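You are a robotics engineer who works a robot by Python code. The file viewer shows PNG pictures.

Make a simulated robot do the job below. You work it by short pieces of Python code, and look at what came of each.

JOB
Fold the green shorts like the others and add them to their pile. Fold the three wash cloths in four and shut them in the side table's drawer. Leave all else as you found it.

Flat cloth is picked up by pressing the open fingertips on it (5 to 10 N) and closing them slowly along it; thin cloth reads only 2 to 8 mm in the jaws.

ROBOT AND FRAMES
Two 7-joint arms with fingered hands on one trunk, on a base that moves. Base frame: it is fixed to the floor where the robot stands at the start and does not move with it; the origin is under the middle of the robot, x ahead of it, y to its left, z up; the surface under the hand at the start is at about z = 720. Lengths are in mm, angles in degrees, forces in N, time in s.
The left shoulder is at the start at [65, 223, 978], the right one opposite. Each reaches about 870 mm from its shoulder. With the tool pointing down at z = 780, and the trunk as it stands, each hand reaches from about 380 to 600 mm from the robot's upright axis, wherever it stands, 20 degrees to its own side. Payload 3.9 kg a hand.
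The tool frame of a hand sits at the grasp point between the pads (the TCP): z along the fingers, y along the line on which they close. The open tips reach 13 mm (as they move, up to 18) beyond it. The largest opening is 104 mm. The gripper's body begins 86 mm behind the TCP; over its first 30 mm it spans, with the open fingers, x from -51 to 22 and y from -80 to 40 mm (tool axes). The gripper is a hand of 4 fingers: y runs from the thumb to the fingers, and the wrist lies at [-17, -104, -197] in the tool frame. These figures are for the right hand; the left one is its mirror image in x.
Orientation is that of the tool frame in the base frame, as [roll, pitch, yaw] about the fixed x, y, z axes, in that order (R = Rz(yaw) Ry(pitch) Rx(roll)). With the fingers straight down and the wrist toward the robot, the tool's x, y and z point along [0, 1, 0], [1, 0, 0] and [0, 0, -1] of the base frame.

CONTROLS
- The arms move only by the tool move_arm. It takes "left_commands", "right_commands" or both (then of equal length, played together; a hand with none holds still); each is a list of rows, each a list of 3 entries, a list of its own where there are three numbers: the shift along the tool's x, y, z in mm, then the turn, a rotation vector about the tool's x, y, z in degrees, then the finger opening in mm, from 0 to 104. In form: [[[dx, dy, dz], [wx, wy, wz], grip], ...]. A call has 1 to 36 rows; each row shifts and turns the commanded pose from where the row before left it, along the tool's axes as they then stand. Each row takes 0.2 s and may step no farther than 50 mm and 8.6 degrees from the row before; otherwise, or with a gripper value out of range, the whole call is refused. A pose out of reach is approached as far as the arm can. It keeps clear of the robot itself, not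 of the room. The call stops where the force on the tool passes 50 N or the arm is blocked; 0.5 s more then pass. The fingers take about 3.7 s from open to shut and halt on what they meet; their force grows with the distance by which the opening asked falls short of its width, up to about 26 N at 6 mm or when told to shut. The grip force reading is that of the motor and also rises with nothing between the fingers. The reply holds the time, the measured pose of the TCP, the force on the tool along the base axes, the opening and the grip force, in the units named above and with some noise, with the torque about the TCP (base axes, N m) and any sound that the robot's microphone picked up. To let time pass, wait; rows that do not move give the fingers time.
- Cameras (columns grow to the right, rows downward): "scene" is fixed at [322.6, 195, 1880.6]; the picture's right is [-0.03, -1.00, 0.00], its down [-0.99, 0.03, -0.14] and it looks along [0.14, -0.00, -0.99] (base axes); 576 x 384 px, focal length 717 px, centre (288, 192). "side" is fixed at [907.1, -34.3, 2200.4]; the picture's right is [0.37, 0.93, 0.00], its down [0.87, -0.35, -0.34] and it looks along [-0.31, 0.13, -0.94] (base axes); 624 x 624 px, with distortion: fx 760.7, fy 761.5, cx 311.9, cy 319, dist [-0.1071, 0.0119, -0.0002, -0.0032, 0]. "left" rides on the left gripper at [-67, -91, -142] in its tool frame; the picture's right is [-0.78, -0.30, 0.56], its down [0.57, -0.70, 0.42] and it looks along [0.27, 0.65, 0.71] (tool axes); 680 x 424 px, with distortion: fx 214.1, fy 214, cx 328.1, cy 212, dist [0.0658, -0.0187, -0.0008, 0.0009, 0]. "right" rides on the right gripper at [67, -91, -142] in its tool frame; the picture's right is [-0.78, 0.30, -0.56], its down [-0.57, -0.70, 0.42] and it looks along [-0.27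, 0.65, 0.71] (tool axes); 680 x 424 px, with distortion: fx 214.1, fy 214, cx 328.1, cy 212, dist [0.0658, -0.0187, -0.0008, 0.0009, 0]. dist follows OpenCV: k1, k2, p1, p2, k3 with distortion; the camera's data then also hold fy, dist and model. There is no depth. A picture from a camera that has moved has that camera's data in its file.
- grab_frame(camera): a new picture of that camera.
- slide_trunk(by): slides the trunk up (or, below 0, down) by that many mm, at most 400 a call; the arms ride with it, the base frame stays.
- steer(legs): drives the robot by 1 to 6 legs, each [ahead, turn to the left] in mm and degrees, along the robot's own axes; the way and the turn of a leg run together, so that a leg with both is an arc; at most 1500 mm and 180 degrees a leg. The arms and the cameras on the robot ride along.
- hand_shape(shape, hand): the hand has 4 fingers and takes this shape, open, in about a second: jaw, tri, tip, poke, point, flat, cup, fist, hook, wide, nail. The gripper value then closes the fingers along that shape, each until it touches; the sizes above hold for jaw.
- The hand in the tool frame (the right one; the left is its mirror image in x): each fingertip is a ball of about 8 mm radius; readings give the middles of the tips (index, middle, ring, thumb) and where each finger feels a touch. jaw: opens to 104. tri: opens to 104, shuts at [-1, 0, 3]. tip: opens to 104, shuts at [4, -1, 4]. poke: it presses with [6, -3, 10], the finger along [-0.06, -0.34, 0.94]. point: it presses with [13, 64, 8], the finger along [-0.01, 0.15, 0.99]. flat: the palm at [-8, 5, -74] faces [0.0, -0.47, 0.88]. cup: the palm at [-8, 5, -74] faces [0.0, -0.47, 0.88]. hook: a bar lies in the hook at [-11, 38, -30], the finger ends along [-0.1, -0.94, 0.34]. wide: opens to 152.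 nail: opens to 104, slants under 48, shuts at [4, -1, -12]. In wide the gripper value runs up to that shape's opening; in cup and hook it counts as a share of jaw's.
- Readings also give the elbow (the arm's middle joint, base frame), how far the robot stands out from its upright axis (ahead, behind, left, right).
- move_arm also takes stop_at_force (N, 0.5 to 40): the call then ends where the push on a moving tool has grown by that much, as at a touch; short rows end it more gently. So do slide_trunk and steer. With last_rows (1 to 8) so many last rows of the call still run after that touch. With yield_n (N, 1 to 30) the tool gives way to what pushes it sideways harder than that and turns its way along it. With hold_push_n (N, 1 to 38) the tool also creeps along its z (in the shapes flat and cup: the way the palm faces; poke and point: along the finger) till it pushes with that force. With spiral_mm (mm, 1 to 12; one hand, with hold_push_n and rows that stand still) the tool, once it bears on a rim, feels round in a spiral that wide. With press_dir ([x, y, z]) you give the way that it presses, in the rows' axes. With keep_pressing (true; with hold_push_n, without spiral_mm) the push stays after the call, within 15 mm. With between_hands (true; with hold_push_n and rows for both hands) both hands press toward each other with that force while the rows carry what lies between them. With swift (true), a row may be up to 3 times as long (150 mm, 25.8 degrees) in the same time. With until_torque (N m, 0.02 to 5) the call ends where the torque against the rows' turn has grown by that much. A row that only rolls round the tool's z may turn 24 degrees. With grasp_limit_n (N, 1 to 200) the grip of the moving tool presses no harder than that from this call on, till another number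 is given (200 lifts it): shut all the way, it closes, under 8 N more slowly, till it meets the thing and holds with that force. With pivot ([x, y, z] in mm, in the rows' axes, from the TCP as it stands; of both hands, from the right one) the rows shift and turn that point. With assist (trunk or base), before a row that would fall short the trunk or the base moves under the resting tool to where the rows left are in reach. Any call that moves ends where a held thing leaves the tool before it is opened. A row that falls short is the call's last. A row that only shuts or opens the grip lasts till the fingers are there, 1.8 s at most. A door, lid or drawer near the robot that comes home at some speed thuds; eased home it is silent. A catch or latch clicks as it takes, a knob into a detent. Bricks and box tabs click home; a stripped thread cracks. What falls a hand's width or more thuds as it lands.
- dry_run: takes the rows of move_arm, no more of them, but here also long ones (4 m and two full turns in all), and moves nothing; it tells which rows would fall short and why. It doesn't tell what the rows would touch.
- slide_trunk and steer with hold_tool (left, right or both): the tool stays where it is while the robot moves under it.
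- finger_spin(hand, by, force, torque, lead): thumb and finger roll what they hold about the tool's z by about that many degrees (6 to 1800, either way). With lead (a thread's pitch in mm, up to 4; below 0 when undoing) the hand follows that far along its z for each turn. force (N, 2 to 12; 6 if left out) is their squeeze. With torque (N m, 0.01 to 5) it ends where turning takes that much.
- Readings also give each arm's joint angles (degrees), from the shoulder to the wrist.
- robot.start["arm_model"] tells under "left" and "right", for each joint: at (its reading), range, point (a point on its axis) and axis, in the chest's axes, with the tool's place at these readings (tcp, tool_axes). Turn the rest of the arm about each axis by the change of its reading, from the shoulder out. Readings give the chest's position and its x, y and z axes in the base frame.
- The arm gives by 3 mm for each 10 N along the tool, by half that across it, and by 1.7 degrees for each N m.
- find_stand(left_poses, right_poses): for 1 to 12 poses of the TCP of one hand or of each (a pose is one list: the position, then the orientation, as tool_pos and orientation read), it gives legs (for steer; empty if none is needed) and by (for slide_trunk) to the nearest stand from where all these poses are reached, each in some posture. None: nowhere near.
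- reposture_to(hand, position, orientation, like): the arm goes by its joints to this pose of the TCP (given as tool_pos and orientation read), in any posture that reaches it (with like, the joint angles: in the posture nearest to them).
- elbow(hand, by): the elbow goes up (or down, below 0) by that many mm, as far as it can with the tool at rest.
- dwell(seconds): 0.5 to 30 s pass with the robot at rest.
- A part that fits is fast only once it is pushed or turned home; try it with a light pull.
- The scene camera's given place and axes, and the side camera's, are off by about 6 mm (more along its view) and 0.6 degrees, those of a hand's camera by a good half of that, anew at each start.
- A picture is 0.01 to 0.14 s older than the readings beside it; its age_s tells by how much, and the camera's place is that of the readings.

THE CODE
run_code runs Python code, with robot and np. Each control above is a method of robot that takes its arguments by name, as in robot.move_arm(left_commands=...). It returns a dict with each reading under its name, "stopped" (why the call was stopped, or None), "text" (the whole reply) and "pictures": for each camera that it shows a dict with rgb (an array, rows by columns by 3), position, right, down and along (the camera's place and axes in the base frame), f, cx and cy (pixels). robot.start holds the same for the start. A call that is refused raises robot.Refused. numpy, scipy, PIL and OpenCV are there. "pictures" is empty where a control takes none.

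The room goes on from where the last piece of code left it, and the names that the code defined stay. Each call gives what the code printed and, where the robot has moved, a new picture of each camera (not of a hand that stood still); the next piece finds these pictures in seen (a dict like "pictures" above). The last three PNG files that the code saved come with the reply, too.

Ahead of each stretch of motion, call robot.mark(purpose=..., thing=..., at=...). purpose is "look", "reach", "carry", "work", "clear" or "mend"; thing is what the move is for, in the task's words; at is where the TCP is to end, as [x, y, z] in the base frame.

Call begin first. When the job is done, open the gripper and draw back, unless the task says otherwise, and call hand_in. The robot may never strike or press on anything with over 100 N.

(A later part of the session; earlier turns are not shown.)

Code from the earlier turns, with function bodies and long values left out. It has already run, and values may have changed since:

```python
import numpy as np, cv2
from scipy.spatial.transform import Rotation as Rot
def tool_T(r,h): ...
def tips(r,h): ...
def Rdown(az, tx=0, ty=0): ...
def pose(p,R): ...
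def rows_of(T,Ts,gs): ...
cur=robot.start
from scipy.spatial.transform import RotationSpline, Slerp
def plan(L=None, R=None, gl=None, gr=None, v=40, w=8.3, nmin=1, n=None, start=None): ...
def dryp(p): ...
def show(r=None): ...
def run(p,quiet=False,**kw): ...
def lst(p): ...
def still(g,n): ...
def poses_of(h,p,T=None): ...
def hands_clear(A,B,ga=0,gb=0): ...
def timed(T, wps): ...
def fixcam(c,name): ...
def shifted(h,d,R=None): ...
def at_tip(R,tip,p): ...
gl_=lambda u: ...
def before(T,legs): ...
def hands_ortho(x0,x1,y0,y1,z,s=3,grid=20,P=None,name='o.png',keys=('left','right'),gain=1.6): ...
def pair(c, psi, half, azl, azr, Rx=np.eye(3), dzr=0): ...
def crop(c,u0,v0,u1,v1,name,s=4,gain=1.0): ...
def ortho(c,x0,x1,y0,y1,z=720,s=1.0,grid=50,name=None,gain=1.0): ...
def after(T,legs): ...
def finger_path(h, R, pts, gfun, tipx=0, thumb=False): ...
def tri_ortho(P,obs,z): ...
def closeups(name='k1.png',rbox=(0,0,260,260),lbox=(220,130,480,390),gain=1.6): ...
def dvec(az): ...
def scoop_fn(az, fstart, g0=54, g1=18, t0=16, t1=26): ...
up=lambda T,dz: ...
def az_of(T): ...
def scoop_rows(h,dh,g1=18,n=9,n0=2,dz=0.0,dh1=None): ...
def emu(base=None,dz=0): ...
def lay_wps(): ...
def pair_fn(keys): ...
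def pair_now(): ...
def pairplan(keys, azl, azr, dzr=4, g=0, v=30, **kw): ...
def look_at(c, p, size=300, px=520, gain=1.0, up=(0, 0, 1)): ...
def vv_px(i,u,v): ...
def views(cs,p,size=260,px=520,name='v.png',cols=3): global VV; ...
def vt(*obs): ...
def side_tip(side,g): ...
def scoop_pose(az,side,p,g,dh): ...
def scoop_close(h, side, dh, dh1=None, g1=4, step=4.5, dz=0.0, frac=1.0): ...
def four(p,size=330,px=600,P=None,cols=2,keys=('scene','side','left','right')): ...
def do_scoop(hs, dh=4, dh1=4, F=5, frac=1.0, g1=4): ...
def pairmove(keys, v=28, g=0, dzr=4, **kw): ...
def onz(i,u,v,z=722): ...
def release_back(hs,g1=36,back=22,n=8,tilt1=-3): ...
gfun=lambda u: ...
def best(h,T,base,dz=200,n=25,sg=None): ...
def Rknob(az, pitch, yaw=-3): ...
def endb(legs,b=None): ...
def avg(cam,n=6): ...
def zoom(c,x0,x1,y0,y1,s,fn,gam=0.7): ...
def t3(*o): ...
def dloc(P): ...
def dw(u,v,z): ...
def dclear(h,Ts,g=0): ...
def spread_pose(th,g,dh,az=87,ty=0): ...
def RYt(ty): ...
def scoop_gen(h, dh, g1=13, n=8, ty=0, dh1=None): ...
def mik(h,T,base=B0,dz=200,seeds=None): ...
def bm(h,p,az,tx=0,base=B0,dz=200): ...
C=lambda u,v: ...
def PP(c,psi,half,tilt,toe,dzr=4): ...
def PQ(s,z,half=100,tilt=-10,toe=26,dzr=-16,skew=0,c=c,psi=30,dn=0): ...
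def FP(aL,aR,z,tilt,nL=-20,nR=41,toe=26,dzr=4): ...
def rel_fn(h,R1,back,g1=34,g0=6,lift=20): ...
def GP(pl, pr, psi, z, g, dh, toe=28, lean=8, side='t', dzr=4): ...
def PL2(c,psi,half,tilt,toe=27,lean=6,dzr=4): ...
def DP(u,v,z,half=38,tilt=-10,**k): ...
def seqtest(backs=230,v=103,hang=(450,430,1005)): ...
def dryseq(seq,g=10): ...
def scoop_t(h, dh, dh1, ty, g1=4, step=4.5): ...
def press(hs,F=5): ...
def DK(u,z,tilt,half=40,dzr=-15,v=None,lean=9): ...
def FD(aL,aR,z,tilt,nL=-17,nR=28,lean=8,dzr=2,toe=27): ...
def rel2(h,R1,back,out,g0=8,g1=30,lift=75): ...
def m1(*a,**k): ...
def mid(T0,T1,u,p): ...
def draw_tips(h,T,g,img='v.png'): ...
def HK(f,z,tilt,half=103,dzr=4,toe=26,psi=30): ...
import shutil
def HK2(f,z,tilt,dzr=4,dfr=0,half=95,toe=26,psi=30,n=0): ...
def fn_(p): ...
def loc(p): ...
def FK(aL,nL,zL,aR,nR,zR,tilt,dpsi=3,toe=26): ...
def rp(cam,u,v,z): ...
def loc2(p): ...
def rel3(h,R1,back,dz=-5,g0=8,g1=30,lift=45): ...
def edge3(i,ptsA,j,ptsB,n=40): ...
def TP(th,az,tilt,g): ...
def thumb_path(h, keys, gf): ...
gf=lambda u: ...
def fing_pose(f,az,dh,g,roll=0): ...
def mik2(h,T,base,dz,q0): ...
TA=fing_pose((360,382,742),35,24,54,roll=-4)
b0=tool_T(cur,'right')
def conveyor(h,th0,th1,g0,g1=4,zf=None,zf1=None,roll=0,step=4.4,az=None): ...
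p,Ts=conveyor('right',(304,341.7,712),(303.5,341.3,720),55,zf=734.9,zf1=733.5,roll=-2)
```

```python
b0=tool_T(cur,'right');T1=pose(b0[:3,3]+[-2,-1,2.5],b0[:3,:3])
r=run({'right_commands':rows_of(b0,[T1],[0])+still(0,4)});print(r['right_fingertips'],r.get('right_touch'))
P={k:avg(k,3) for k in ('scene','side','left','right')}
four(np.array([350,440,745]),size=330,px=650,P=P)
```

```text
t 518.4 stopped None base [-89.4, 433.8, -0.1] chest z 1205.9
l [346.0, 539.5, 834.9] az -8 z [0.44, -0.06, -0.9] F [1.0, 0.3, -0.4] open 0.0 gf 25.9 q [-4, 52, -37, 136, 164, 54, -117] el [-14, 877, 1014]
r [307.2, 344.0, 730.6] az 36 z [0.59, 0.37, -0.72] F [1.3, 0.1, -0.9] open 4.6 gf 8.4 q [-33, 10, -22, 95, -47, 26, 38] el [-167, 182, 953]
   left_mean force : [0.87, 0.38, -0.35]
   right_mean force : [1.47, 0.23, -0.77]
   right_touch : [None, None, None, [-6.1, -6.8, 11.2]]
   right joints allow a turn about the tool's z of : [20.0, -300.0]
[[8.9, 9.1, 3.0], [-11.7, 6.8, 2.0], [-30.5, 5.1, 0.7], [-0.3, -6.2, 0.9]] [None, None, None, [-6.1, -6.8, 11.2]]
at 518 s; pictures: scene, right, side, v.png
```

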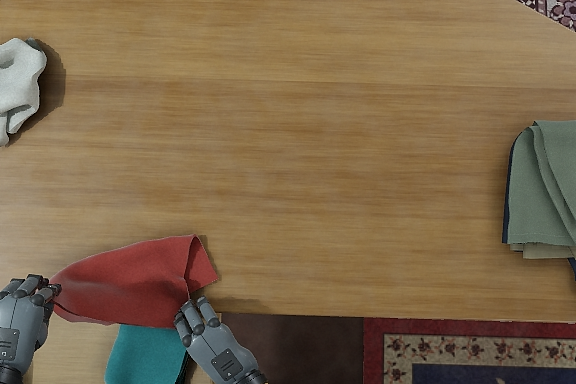

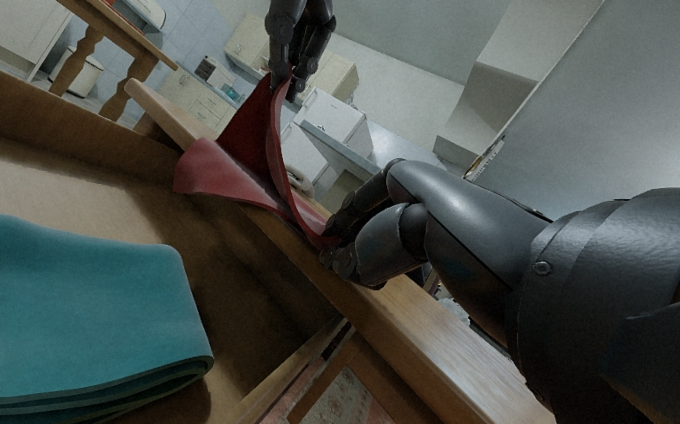

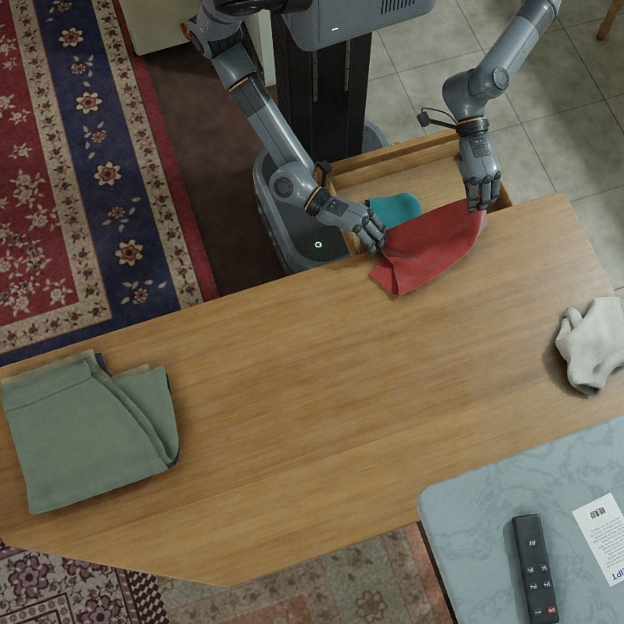

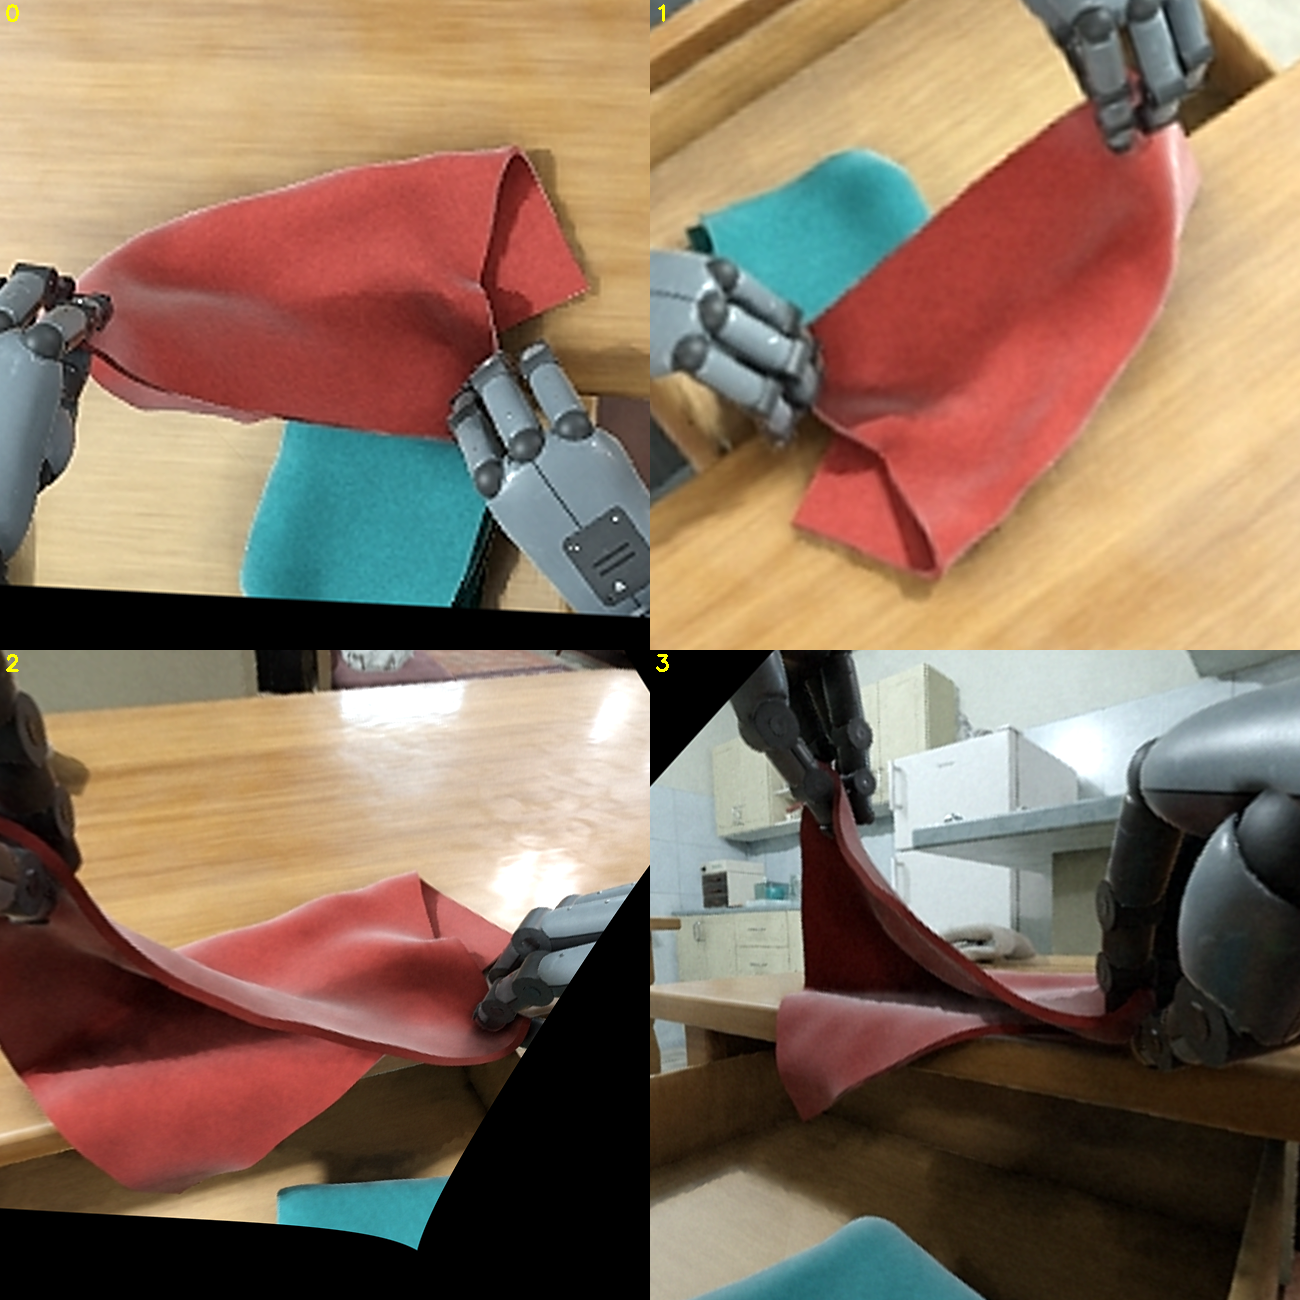

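```python
def KP(c,psi,z,half,azl,tl,azr,tr,dzr=4):
    n=dvec(psi+90);c=np.r_[c[:2],z]
    return pose(c+half*n,Rdown(azl,tl)),pose(c-half*n+[0,0,dzr],Rdown(azr,tr))
a0=tool_T(cur,'left');b0=tool_T(cur,'right')
keys=[(0.1,(pose(a0[:3,3]+[2,-1,1],Rdown(-8,-28)),pose(b0[:3,3]+[-1,1,18],b0[:3,:3]))),
      (0.38,KP((372,450),6,835,103,-6,-36,38,-38,-18)),(0.7,KP((472,484),19,835,103,-2,-42,42,-32,2)),(1,KP((562,524),24,803,103,2,-43,46,-28))]
fl=timed(a0,[(u,k[0]) for u,k in keys]);fr=timed(b0,[(u,k[1]) for u,k in keys])
p=plan(fl,fr,0,0,v=26);print(dryp(p))
Ls=poses_of('left',p);Rs=poses_of('right',p)
print([round(np.linalg.norm(x[:3,3]-y[:3,3])) for x,y in zip(Ls,Rs)],min(hands_clear(x,y) for x,y in zip(Ls,Rs)))
kb=[KP((490,492),24,805,103,0,-42,46,-28),KP((415,460),24,750,103,-3,-30,48,-26)]
print(dryseq([k for u,k in keys]+kb))
```

```text
(19, 'every row is in reach')
[223, 219, 214, 208, 204, 203, 205, 209, 210, 209, 208, 206, 206, 206, 207, 207, 207, 206, 206] 159.2073167087956
every row is in reach
at 518 s; pictures: scene, side
```

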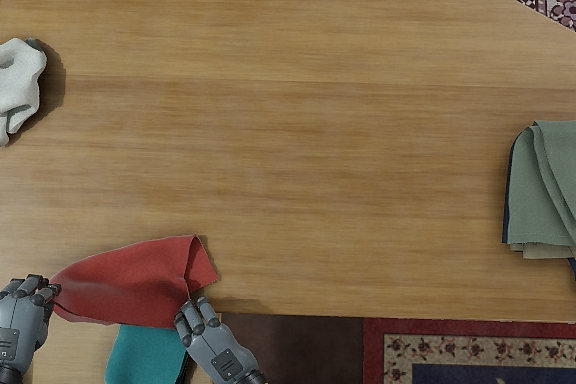

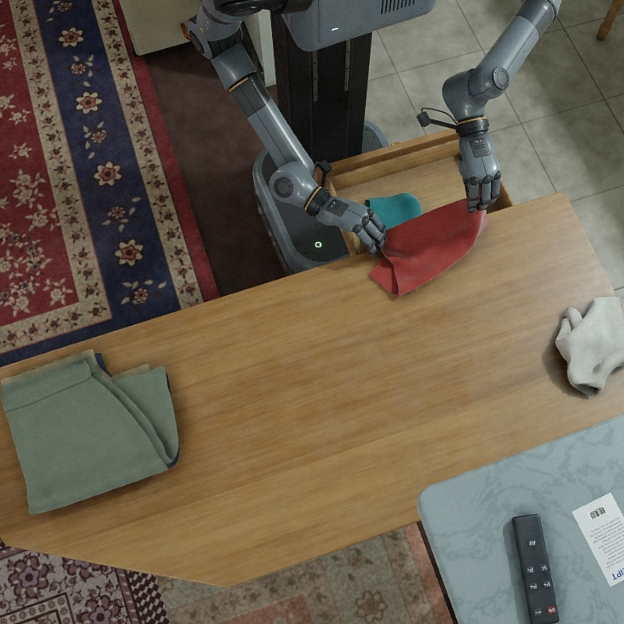

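```python
robot.mark(purpose='mend',thing='red wash cloth',at=lst(keys[-1][1][0][:3,3]))
r=run(p);print(r['left_fingertips'],r['right_fingertips'])
P={k:avg(k,3) for k in ('scene','side','left','right')}
four(np.array([460,480,745]),size=380,px=700,P=P)
```

```text
t 523.0 stopped None base [-89.4, 433.8, -0.1] chest z 1206.2
l [519.4, 619.3, 802.1] az 2 z [0.68, 0.03, -0.73] F [0.8, 0.0, -0.2] open 0.0 gf 25.9 q [6, 39, -33, 105, 138, 39, -98] el [35, 826, 975]
r [603.9, 430.2, 807.2] az 46 z [0.33, 0.34, -0.88] F [1.1, 0.2, -0.8] open 0.0 gf 11.5 q [46, 31, -69, 59, -16, 7, 76] el [207, 118, 1040]
   left joints allow a turn about the tool's z of : [320.0, -100.0]
   right joints allow a turn about the tool's z of : [150.0, -50.0]
[[-6.7, 5.6, 4.9], [10.8, 3.7, 4.8], [28.9, 0.3, 0.5], [1.0, -8.2, 4.9]] [[6.8, 8.8, 5.7], [-11.3, 3.8, 3.0], [-29.0, 1.3, -0.2], [-1.4, -2.5, 0.7]]
at 523 s; pictures: scene, right, left, side, v.png
```

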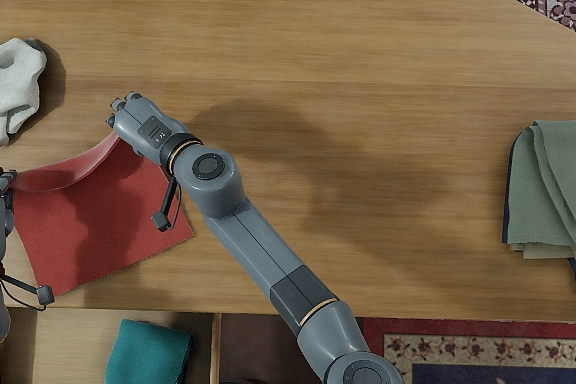

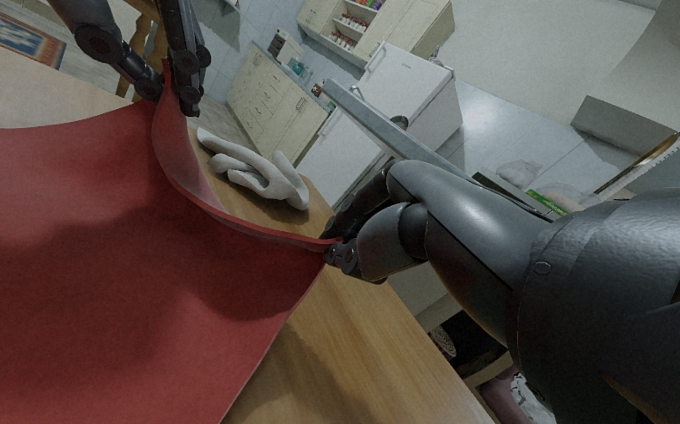

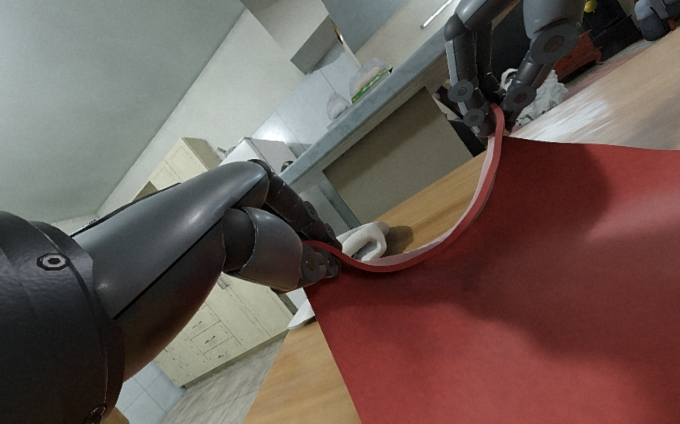

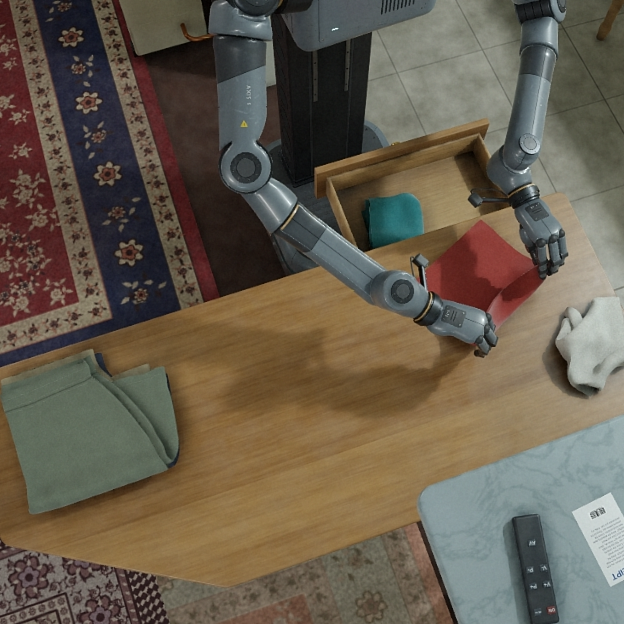

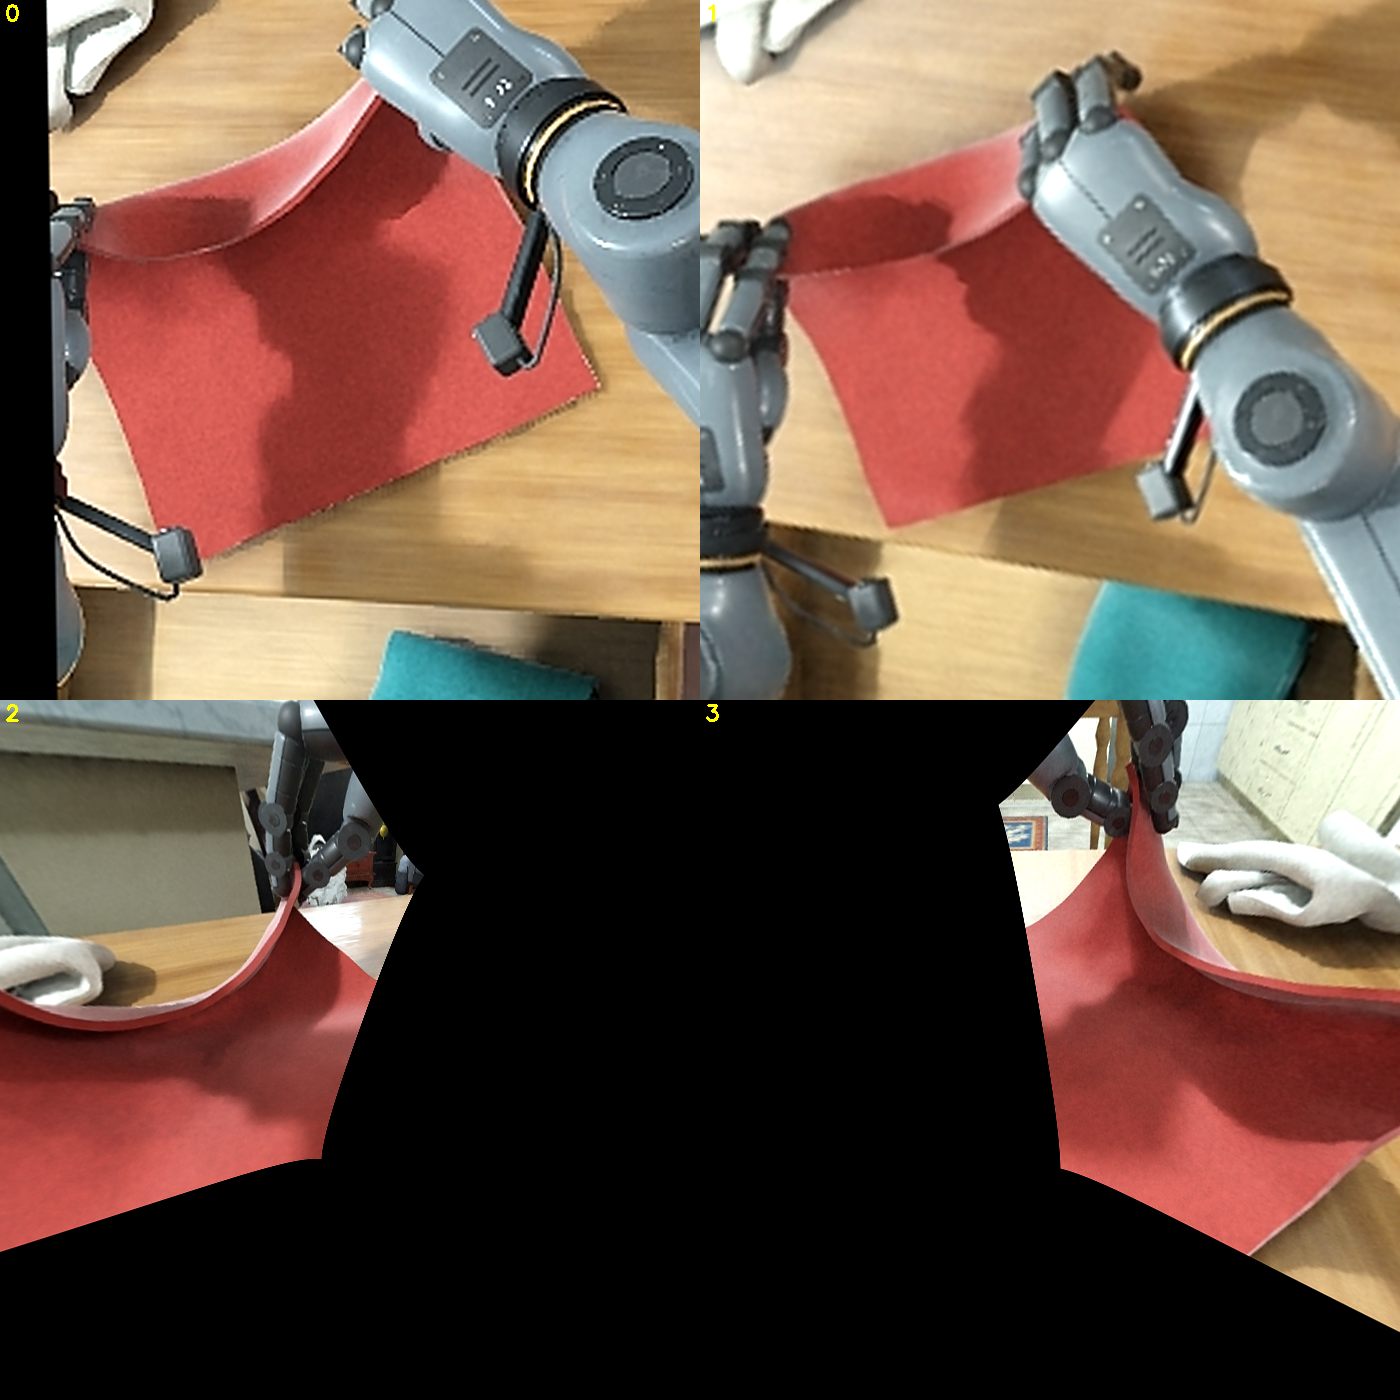

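```python
cL=onz(1,890,527,722);cR=onz(0,600,386,722);print(cL,cR,np.linalg.norm(cL-cR),onz(0,205,560,722))
cLs=cL+[3,1,0]
N=(cLs-cR)/np.linalg.norm(cLs-cR);F=np.array([N[1],-N[0],0]);psi=np.degrees(np.arctan2(F[1],F[0]));print(psi)
for h in ('left','right'): print(h,loc(tool_T(cur,h)[:3,3]))
print('left index seen',loc(vt((0,82,207),(1,780,228))[0]),loc(tips(cur,'left')[0]))
print('right ring seen',loc(vt((1,1130,72),(2,300,893))[0]),loc(tips(cur,'right')[2]))
print('D tip',vt((3,1133,765),(1,762,290)))
four(tool_T(cur,'right')[:3,3],size=90,px=500,P=P,keys=('side','left','right'),cols=3);shutil.copy('v.png','a.png')
four(tool_T(cur,'left')[:3,3],size=90,px=500,P=P,keys=('side','left','right'),cols=3)
```

```text
[338.3 585.4 722. ] [439.6 347.3 722. ] 258.7497463661114 [346.9 569.1 722. ]
22.328906570533135
left [180. -37. 802.]
right [ 187. -244.  807.]
left index seen [189. -52. 811.] [185. -46. 802.]
right ring seen [ 204. -258.  788.] [ 199. -271.  808.]
D tip (array([509.6, 604.8, 838.7]), array([3.8, 3.8]))
at 523 s; pictures: a.png, v.png
```

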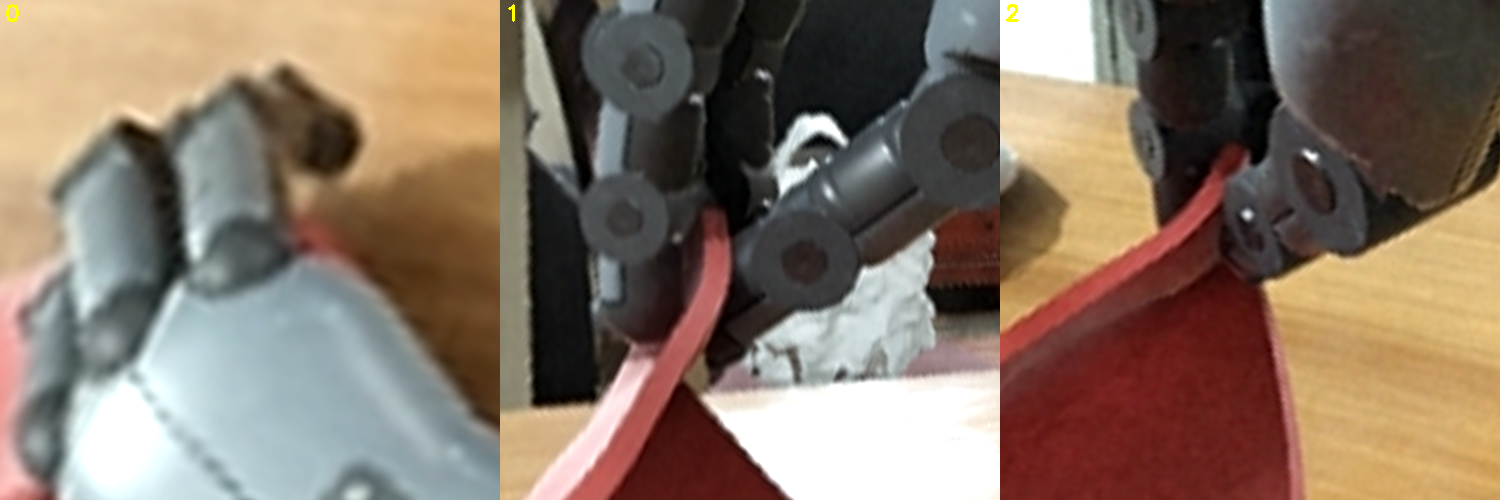

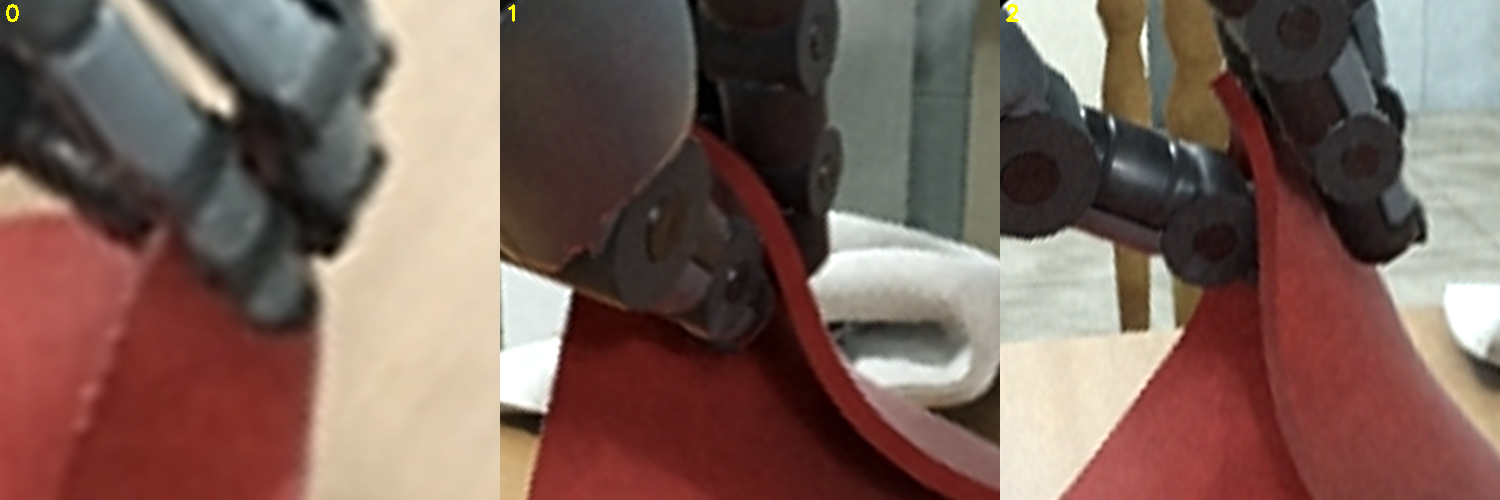

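```python
def FK2(aL,nL,zL,aR,nR,zR,azl,tl,azr,tr):
    return pose(np.r_[(cL+aL*F+nL*N)[:2],zL],Rdown(azl,tl)),pose(np.r_[(cL+aR*F+nR*N)[:2],zR],Rdown(azr,tr))
keys=[(0.33,FK2(120,-30,822,122,-242,829,0,-42,46,-30)),(0.62,FK2(66,-25,808,62,-241,817,-2,-40,46,-32)),(0.84,FK2(36,-23,785,31,-241,793,-4,-36,46,-33)),(1,FK2(24,-22,765,19,-241,770,-5,-33,46,-33))]
a0=tool_T(cur,'left');b0=tool_T(cur,'right')
fl=timed(a0,[(u,k[0]) for u,k in keys]);fr=timed(b0,[(u,k[1]) for u,k in keys])
p=plan(fl,fr,0,0,v=20);print(dryp(p))
if 'every' in dryp(p)[1]:
    robot.mark(purpose='work',thing='red wash cloth',at=lst(keys[-1][1][0][:3,3]))
    r=run(p)
    P={k:avg(k,3) for k in ('scene','side','left','right')}
    four(cL+45*F-127*N+[0,0,15],size=360,px=700,P=P)
```

```text
(13, 'every row is in reach')
t 526.2 stopped None base [-89.4, 433.8, -0.1] chest z 1205.4
l [368.9, 574.3, 765.4] az -5 z [0.54, -0.05, -0.84] F [0.7, 0.2, 0.0] open 0.0 gf 26.1 q [-9, 47, -39, 123, 141, 42, -102] el [-42, 858, 995]
r [448.0, 369.3, 770.1] az 46 z [0.38, 0.39, -0.84] F [1.1, 0.3, -0.3] open 0.0 gf 11.3 q [10, 42, -49, 90, -29, 5, 64] el [50, 40, 981]
   left joints allow a turn about the tool's z of : [150.0, -100.0]
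   right joints allow a turn about the tool's z of : [100.0, -290.0]
at 526 s; pictures: scene, right, left, side, v.png
```

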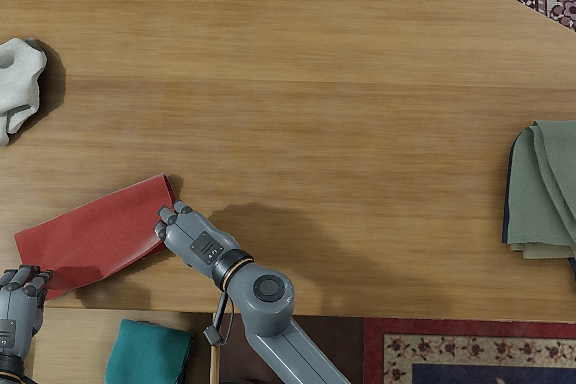

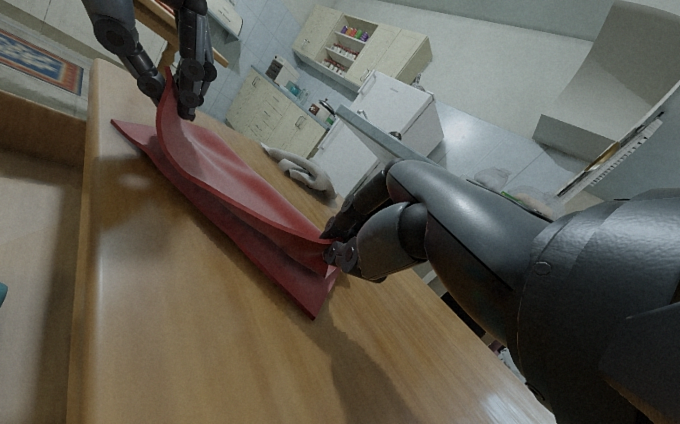

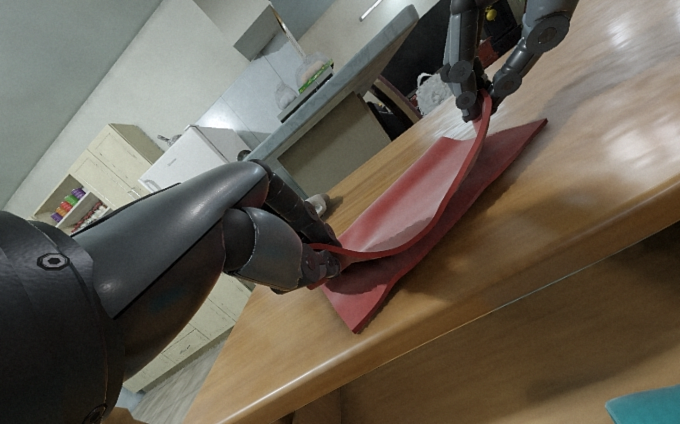

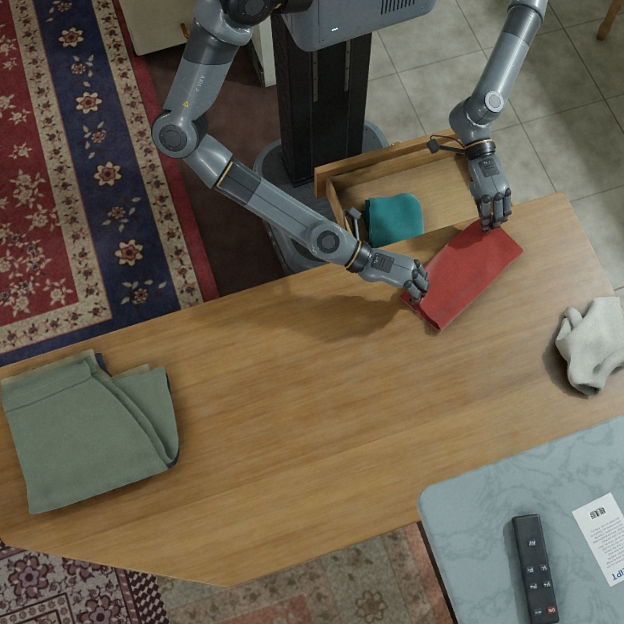

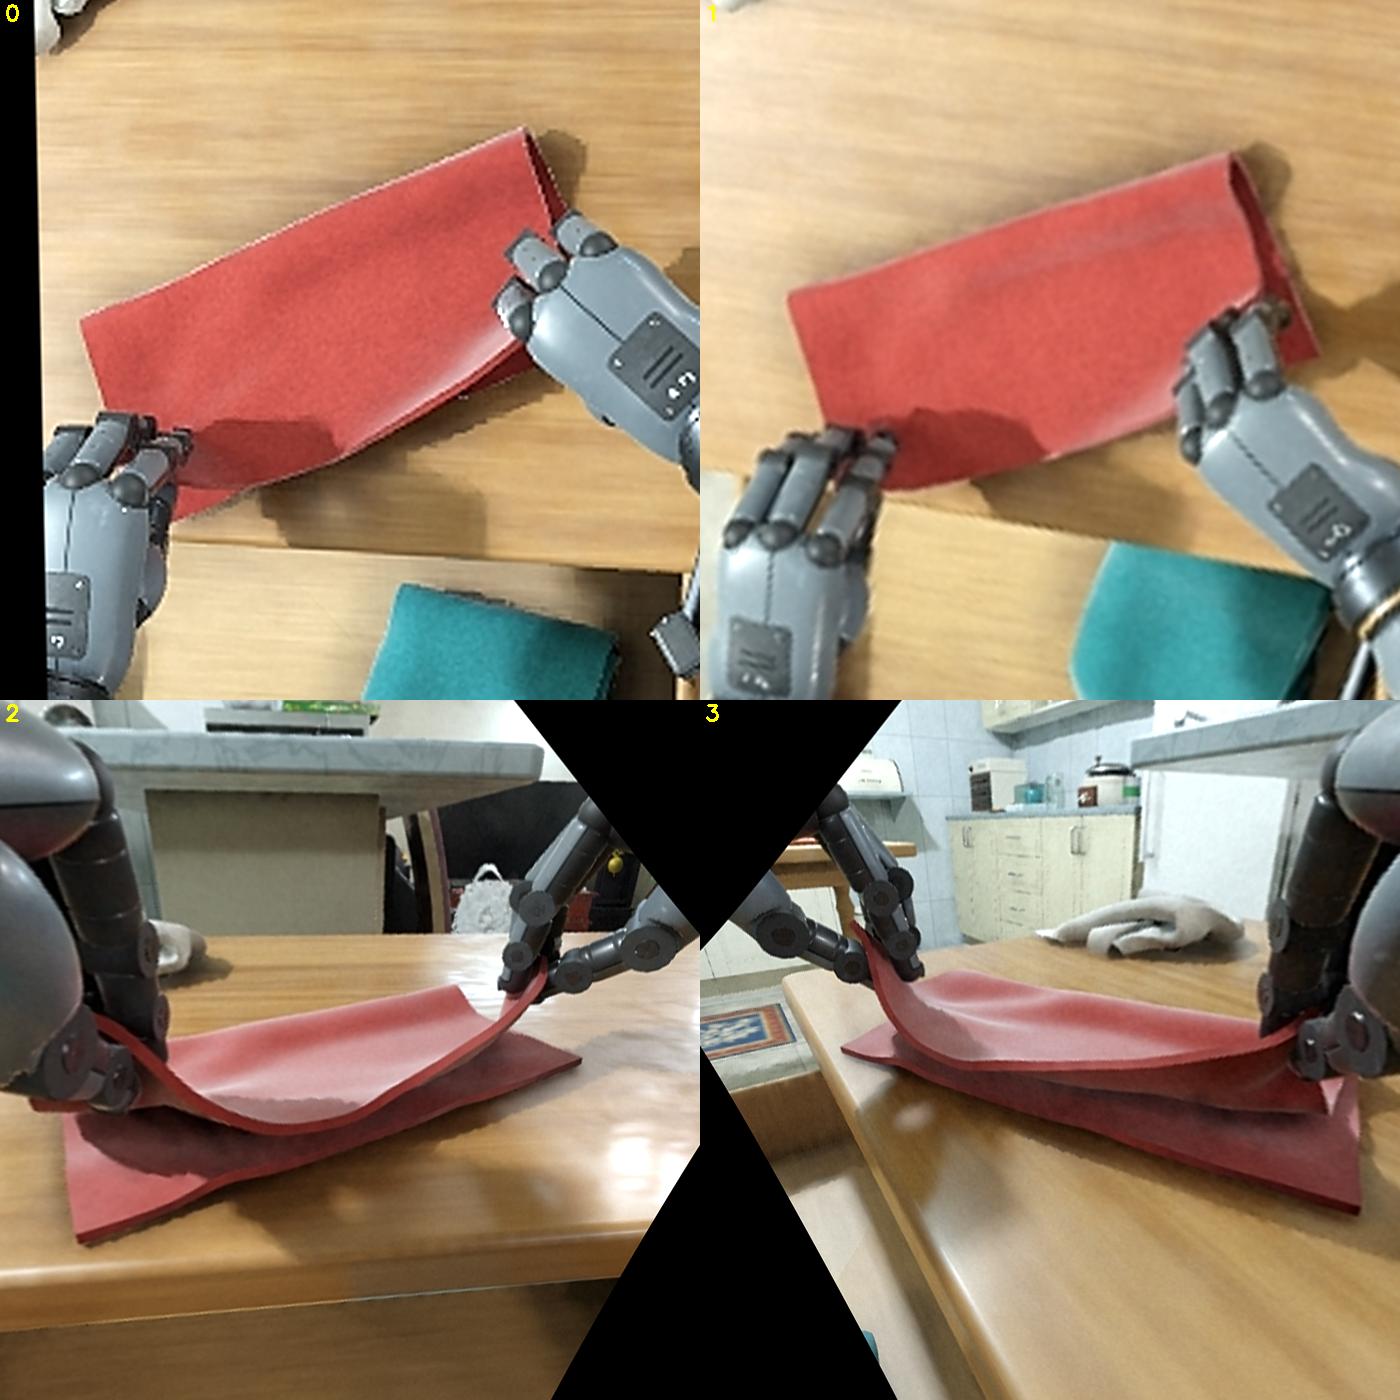

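```python
print('LL left cam',loc(onz(2,80,1243,719)),'scene edge',loc(onz(0,172,521,722)),loc(onz(0,520,375,722)))
print('LR right cam',loc(onz(3,1358,1214,724)),'side',loc(onz(1,1321,356,722)))
print('foldL',loc(vt((0,80,320),(1,789,295))[0]),'foldR',loc(vt((0,526,127),(1,1233,151))[0]))
print('top edge mid',loc(vt((0,340,458),(2,330,1115))[0]),loc(onz(0,340,458,740)),loc(onz(0,260,483,740)))
for h in ('left','right'): print(h,loc(tool_T(cur,h)[:3,3]))
```

```text
LL left cam [ -4.   3. 719.] scene edge [  2.  -0. 722.] [   0. -201.  722.]
LR right cam [  10. -267.  724.] side [  -2. -259.  722.]
foldL [116.  -1. 745.] foldR [ 113. -256.  733.]
top edge mid [ -0. -95. 730.] [  -5. -102.  740.] [ -0. -58. 740.]
left [ 24. -22. 765.]
right [  19. -242.  770.]
at 526 s; pictures: none, as the robot has not moved
```

```python
k=FK2(25,-21,746,23,-251,751,-6,-28,47,-28)
a0=tool_T(cur,'left');b0=tool_T(cur,'right')
p1=plan([k[0]],[k[1]],0,0,n=3)
def rel_thumb(h,T,az,tilt,out,g1=24,lift=55,n=9):
    th=T[:3,3]+T[:3,:3]@side_tip('t',0);gf=lambda u:min(g1,4+u*(g1-4)/0.35)
    S=Slerp([0,0.6,1],Rot.from_matrix([T[:3,:3],Rdown(az,tilt),Rdown(az,tilt)]))
    f=finger_path(h,lambda u:S(np.clip(u,0,1)).as_matrix(),[(0,th),(0.25,th+out*0.1+[0,0,-1]),(0.55,th+out*0.7+[0,0,-1]),(0.72,th+out+[0,0,8]),(1,th+out*1.2+[0,0,lift])],lambda u:gf(u) if u>1e-3 else 0,thumb=True)
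    us=[(i+1)/n for i in range(n)];return rows_of(T,[f(u) for u in us],[max(12,gf(u)) for u in us])
p={'left_commands':p1['left_commands']+rel_thumb('left',k[0],-8,-28,dvec(168)*42),'right_commands':p1['right_commands']+rel_thumb('right',k[1],48,-24,dvec(235)*32)}
print(dryp(p),[round(q[2]) for q in p['left_commands']])
if 'every' in dryp(p)[1]:
    robot.mark(purpose='clear',thing='red wash cloth',at=lst(poses_of('left',p)[-1][:3,3]))
    r=run(p)
    P={k_:avg(k_,3) for k_ in ('scene','side','left','right')}
    four(cL+55*F-127*N+[0,0,8],size=360,px=700,P=P)
```

```text
(12, 'every row is in reach') [0, 0, 0, 12, 17, 23, 24, 24, 24, 24, 24, 24]
t 529.1 stopped None base [-89.4, 433.8, -0.1] chest z 1205.7
l [330.1, 584.6, 806.3] az -8 z [0.47, -0.07, -0.88] F [0.8, 0.2, -0.1] open 25.3 gf 0.0 q [-11, 60, -36, 135, 155, 46, -106] el [-44, 899, 1044]
r [440.0, 339.0, 810.8] az 48 z [0.27, 0.31, -0.91] F [0.7, 0.4, -0.3] open 24.3 gf 0.1 q [27, 61, -66, 101, -22, -1, 78] el [100, -19, 1073]
   left joints allow a turn about the tool's z of : [320.0, -110.0]
   right joints allow a turn about the tool's z of : [160.0, -290.0]
at 529 s; pictures: scene, right, left, side, v.png
```

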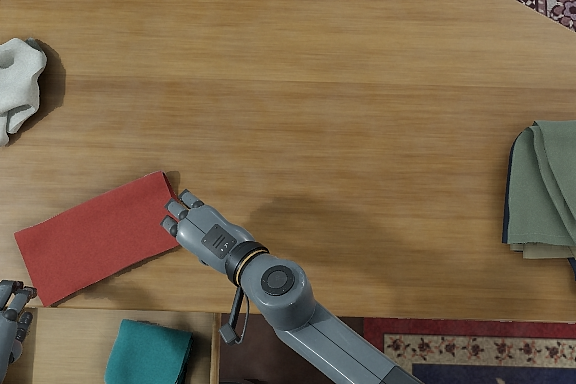

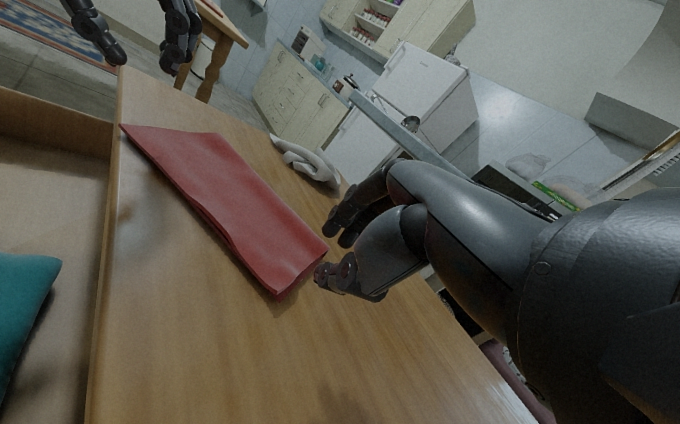

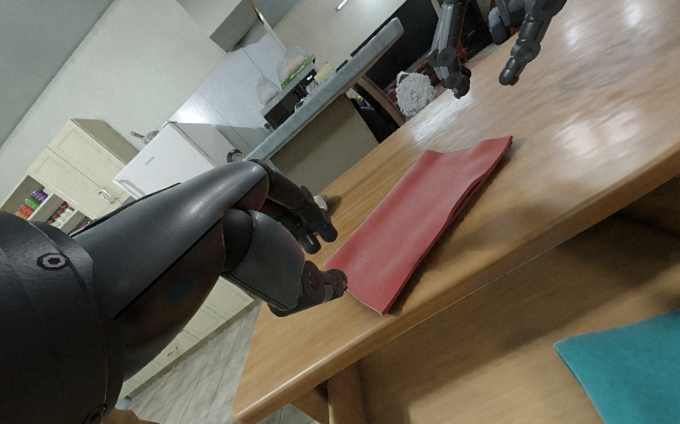

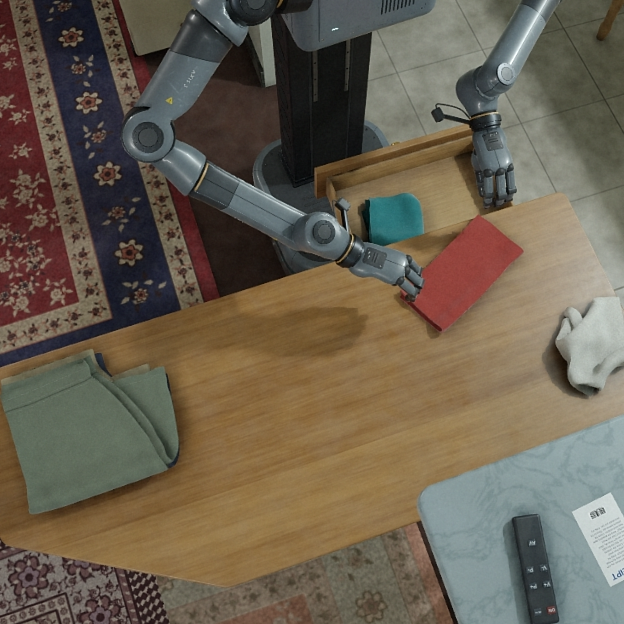

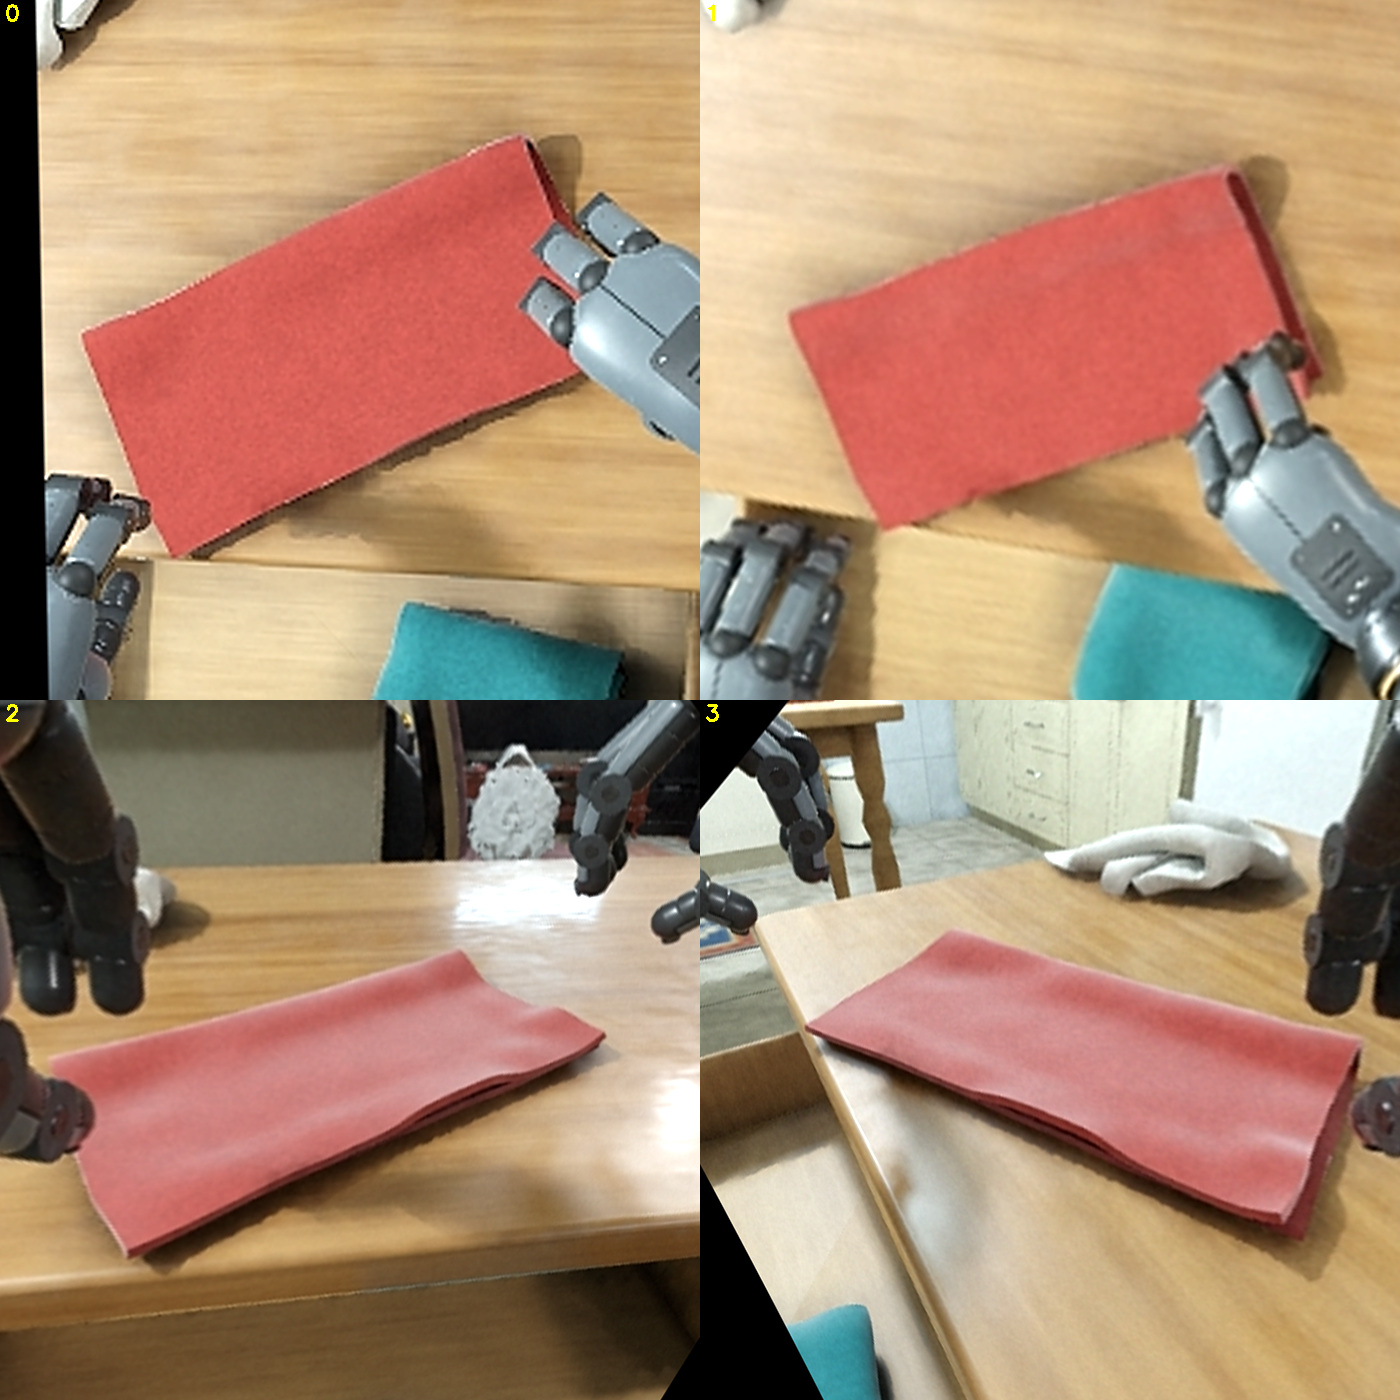

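```python
Dn=onz(0,174,559,728);FL=vt((0,82,333),(1,790,316))[0];FR=vt((0,524,135),(1,1232,167))[0];print(Dn,FL,FR,np.linalg.norm((FL-Dn)[:2]),onz(1,1321,377,722))
psi=np.degrees(np.arctan2(*(FL-Dn)[1::-1]));print(psi)
for base in [(-89,434,0),(-89,434,12),(-110,500,0),(-130,540,0)]:
    print(base,[(az,m1('right',fing_pose(Dn[:2].tolist()+[0]+np.array([50,-14,741.])*1 if False else np.array([Dn[0]+50,Dn[1]-14,741.]),az,28,58),base,226),m1('right',fing_pose(np.array([Dn[0]-2,Dn[1]+5,738.]),az,15,10),base,226)) for az in (-5,-20,-35)])
V0=270
for base in [(-250,434,0),(-250,434,10),(-250,500,0),(-250,540,-3)]:
    ks=[DP(118,V0,1003,half=37,tilt=-12,dzr=-5,lean=11),DK(40,888,-10),DK(168,757,-15),DK(80,635,-20,dzr=2)]
    print(base,[(m1('left',k[0],base,226),m1('right',k[1],base,226)) for k in ks])
```

```text
[330.3 584.  728. ] [447.6 627.4 748.6] [543.6 394.1 735.4] 125.04719967436033 [435.4 347.  722. ]
20.287818576991658
(-89, 434, 0) [(-5, 26, 19), (-20, 15, 7), (-35, -99, -99)]
(-89, 434, 12) [(-5, 31, 26), (-20, 20, 14), (-35, 10, 3)]
(-110, 500, 0) [(-5, 36, 32), (-20, 25, 20), (-35, 14, 8)]
(-130, 540, 0) [(-5, 41, 38), (-20, 30, 26), (-35, 19, 14)]
(-250, 434, 0) [(7, 26), (11, 29), (50, 46), (55, 37)]
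(-250, 434, 10) [(14, 21), (15, 24), (43, 53), (63, 46)]
(-250, 500, 0) [(7, 20), (6, 21), (46, 53), (58, 48)]
(-250, 540, -3) [(6, 18), (-99, 18), (43, 51), (60, 52)]
at 529 s; pictures: none, as the robot has not moved
```

```python
import time
from PIL import Image
s=robot.grab_frame(camera='scene')['pictures']['scene'];d=robot.grab_frame(camera='side')['pictures']['side']
Image.fromarray(s['rgb']).resize((1152,768),Image.LANCZOS).save('a.png')
Image.fromarray(d['rgb']).resize((1248,1248),Image.LANCZOS).save('b.png')
P=four((440,490,725),size=420,px=600)
show()
```

```text
t 529.1 stopped None base [-89.4, 433.8, -0.1] chest z 1205.7
l [330.1, 584.6, 806.3] az -8 z [0.47, -0.07, -0.88] F [0.8, 0.2, -0.1] open 25.3 gf 0.0 q [-11, 60, -36, 135, 155, 46, -106] el [-44, 899, 1044]
r [440.0, 339.0, 810.8] az 48 z [0.27, 0.31, -0.91] F [0.7, 0.4, -0.3] open 24.3 gf 0.1 q [27, 61, -66, 101, -22, -1, 78] el [100, -19, 1073]
   left joints allow a turn about the tool's z of : [320.0, -110.0]
   right joints allow a turn about the tool's z of : [160.0, -290.0]
at 529 s; pictures: a.png, b.png, v.png
```

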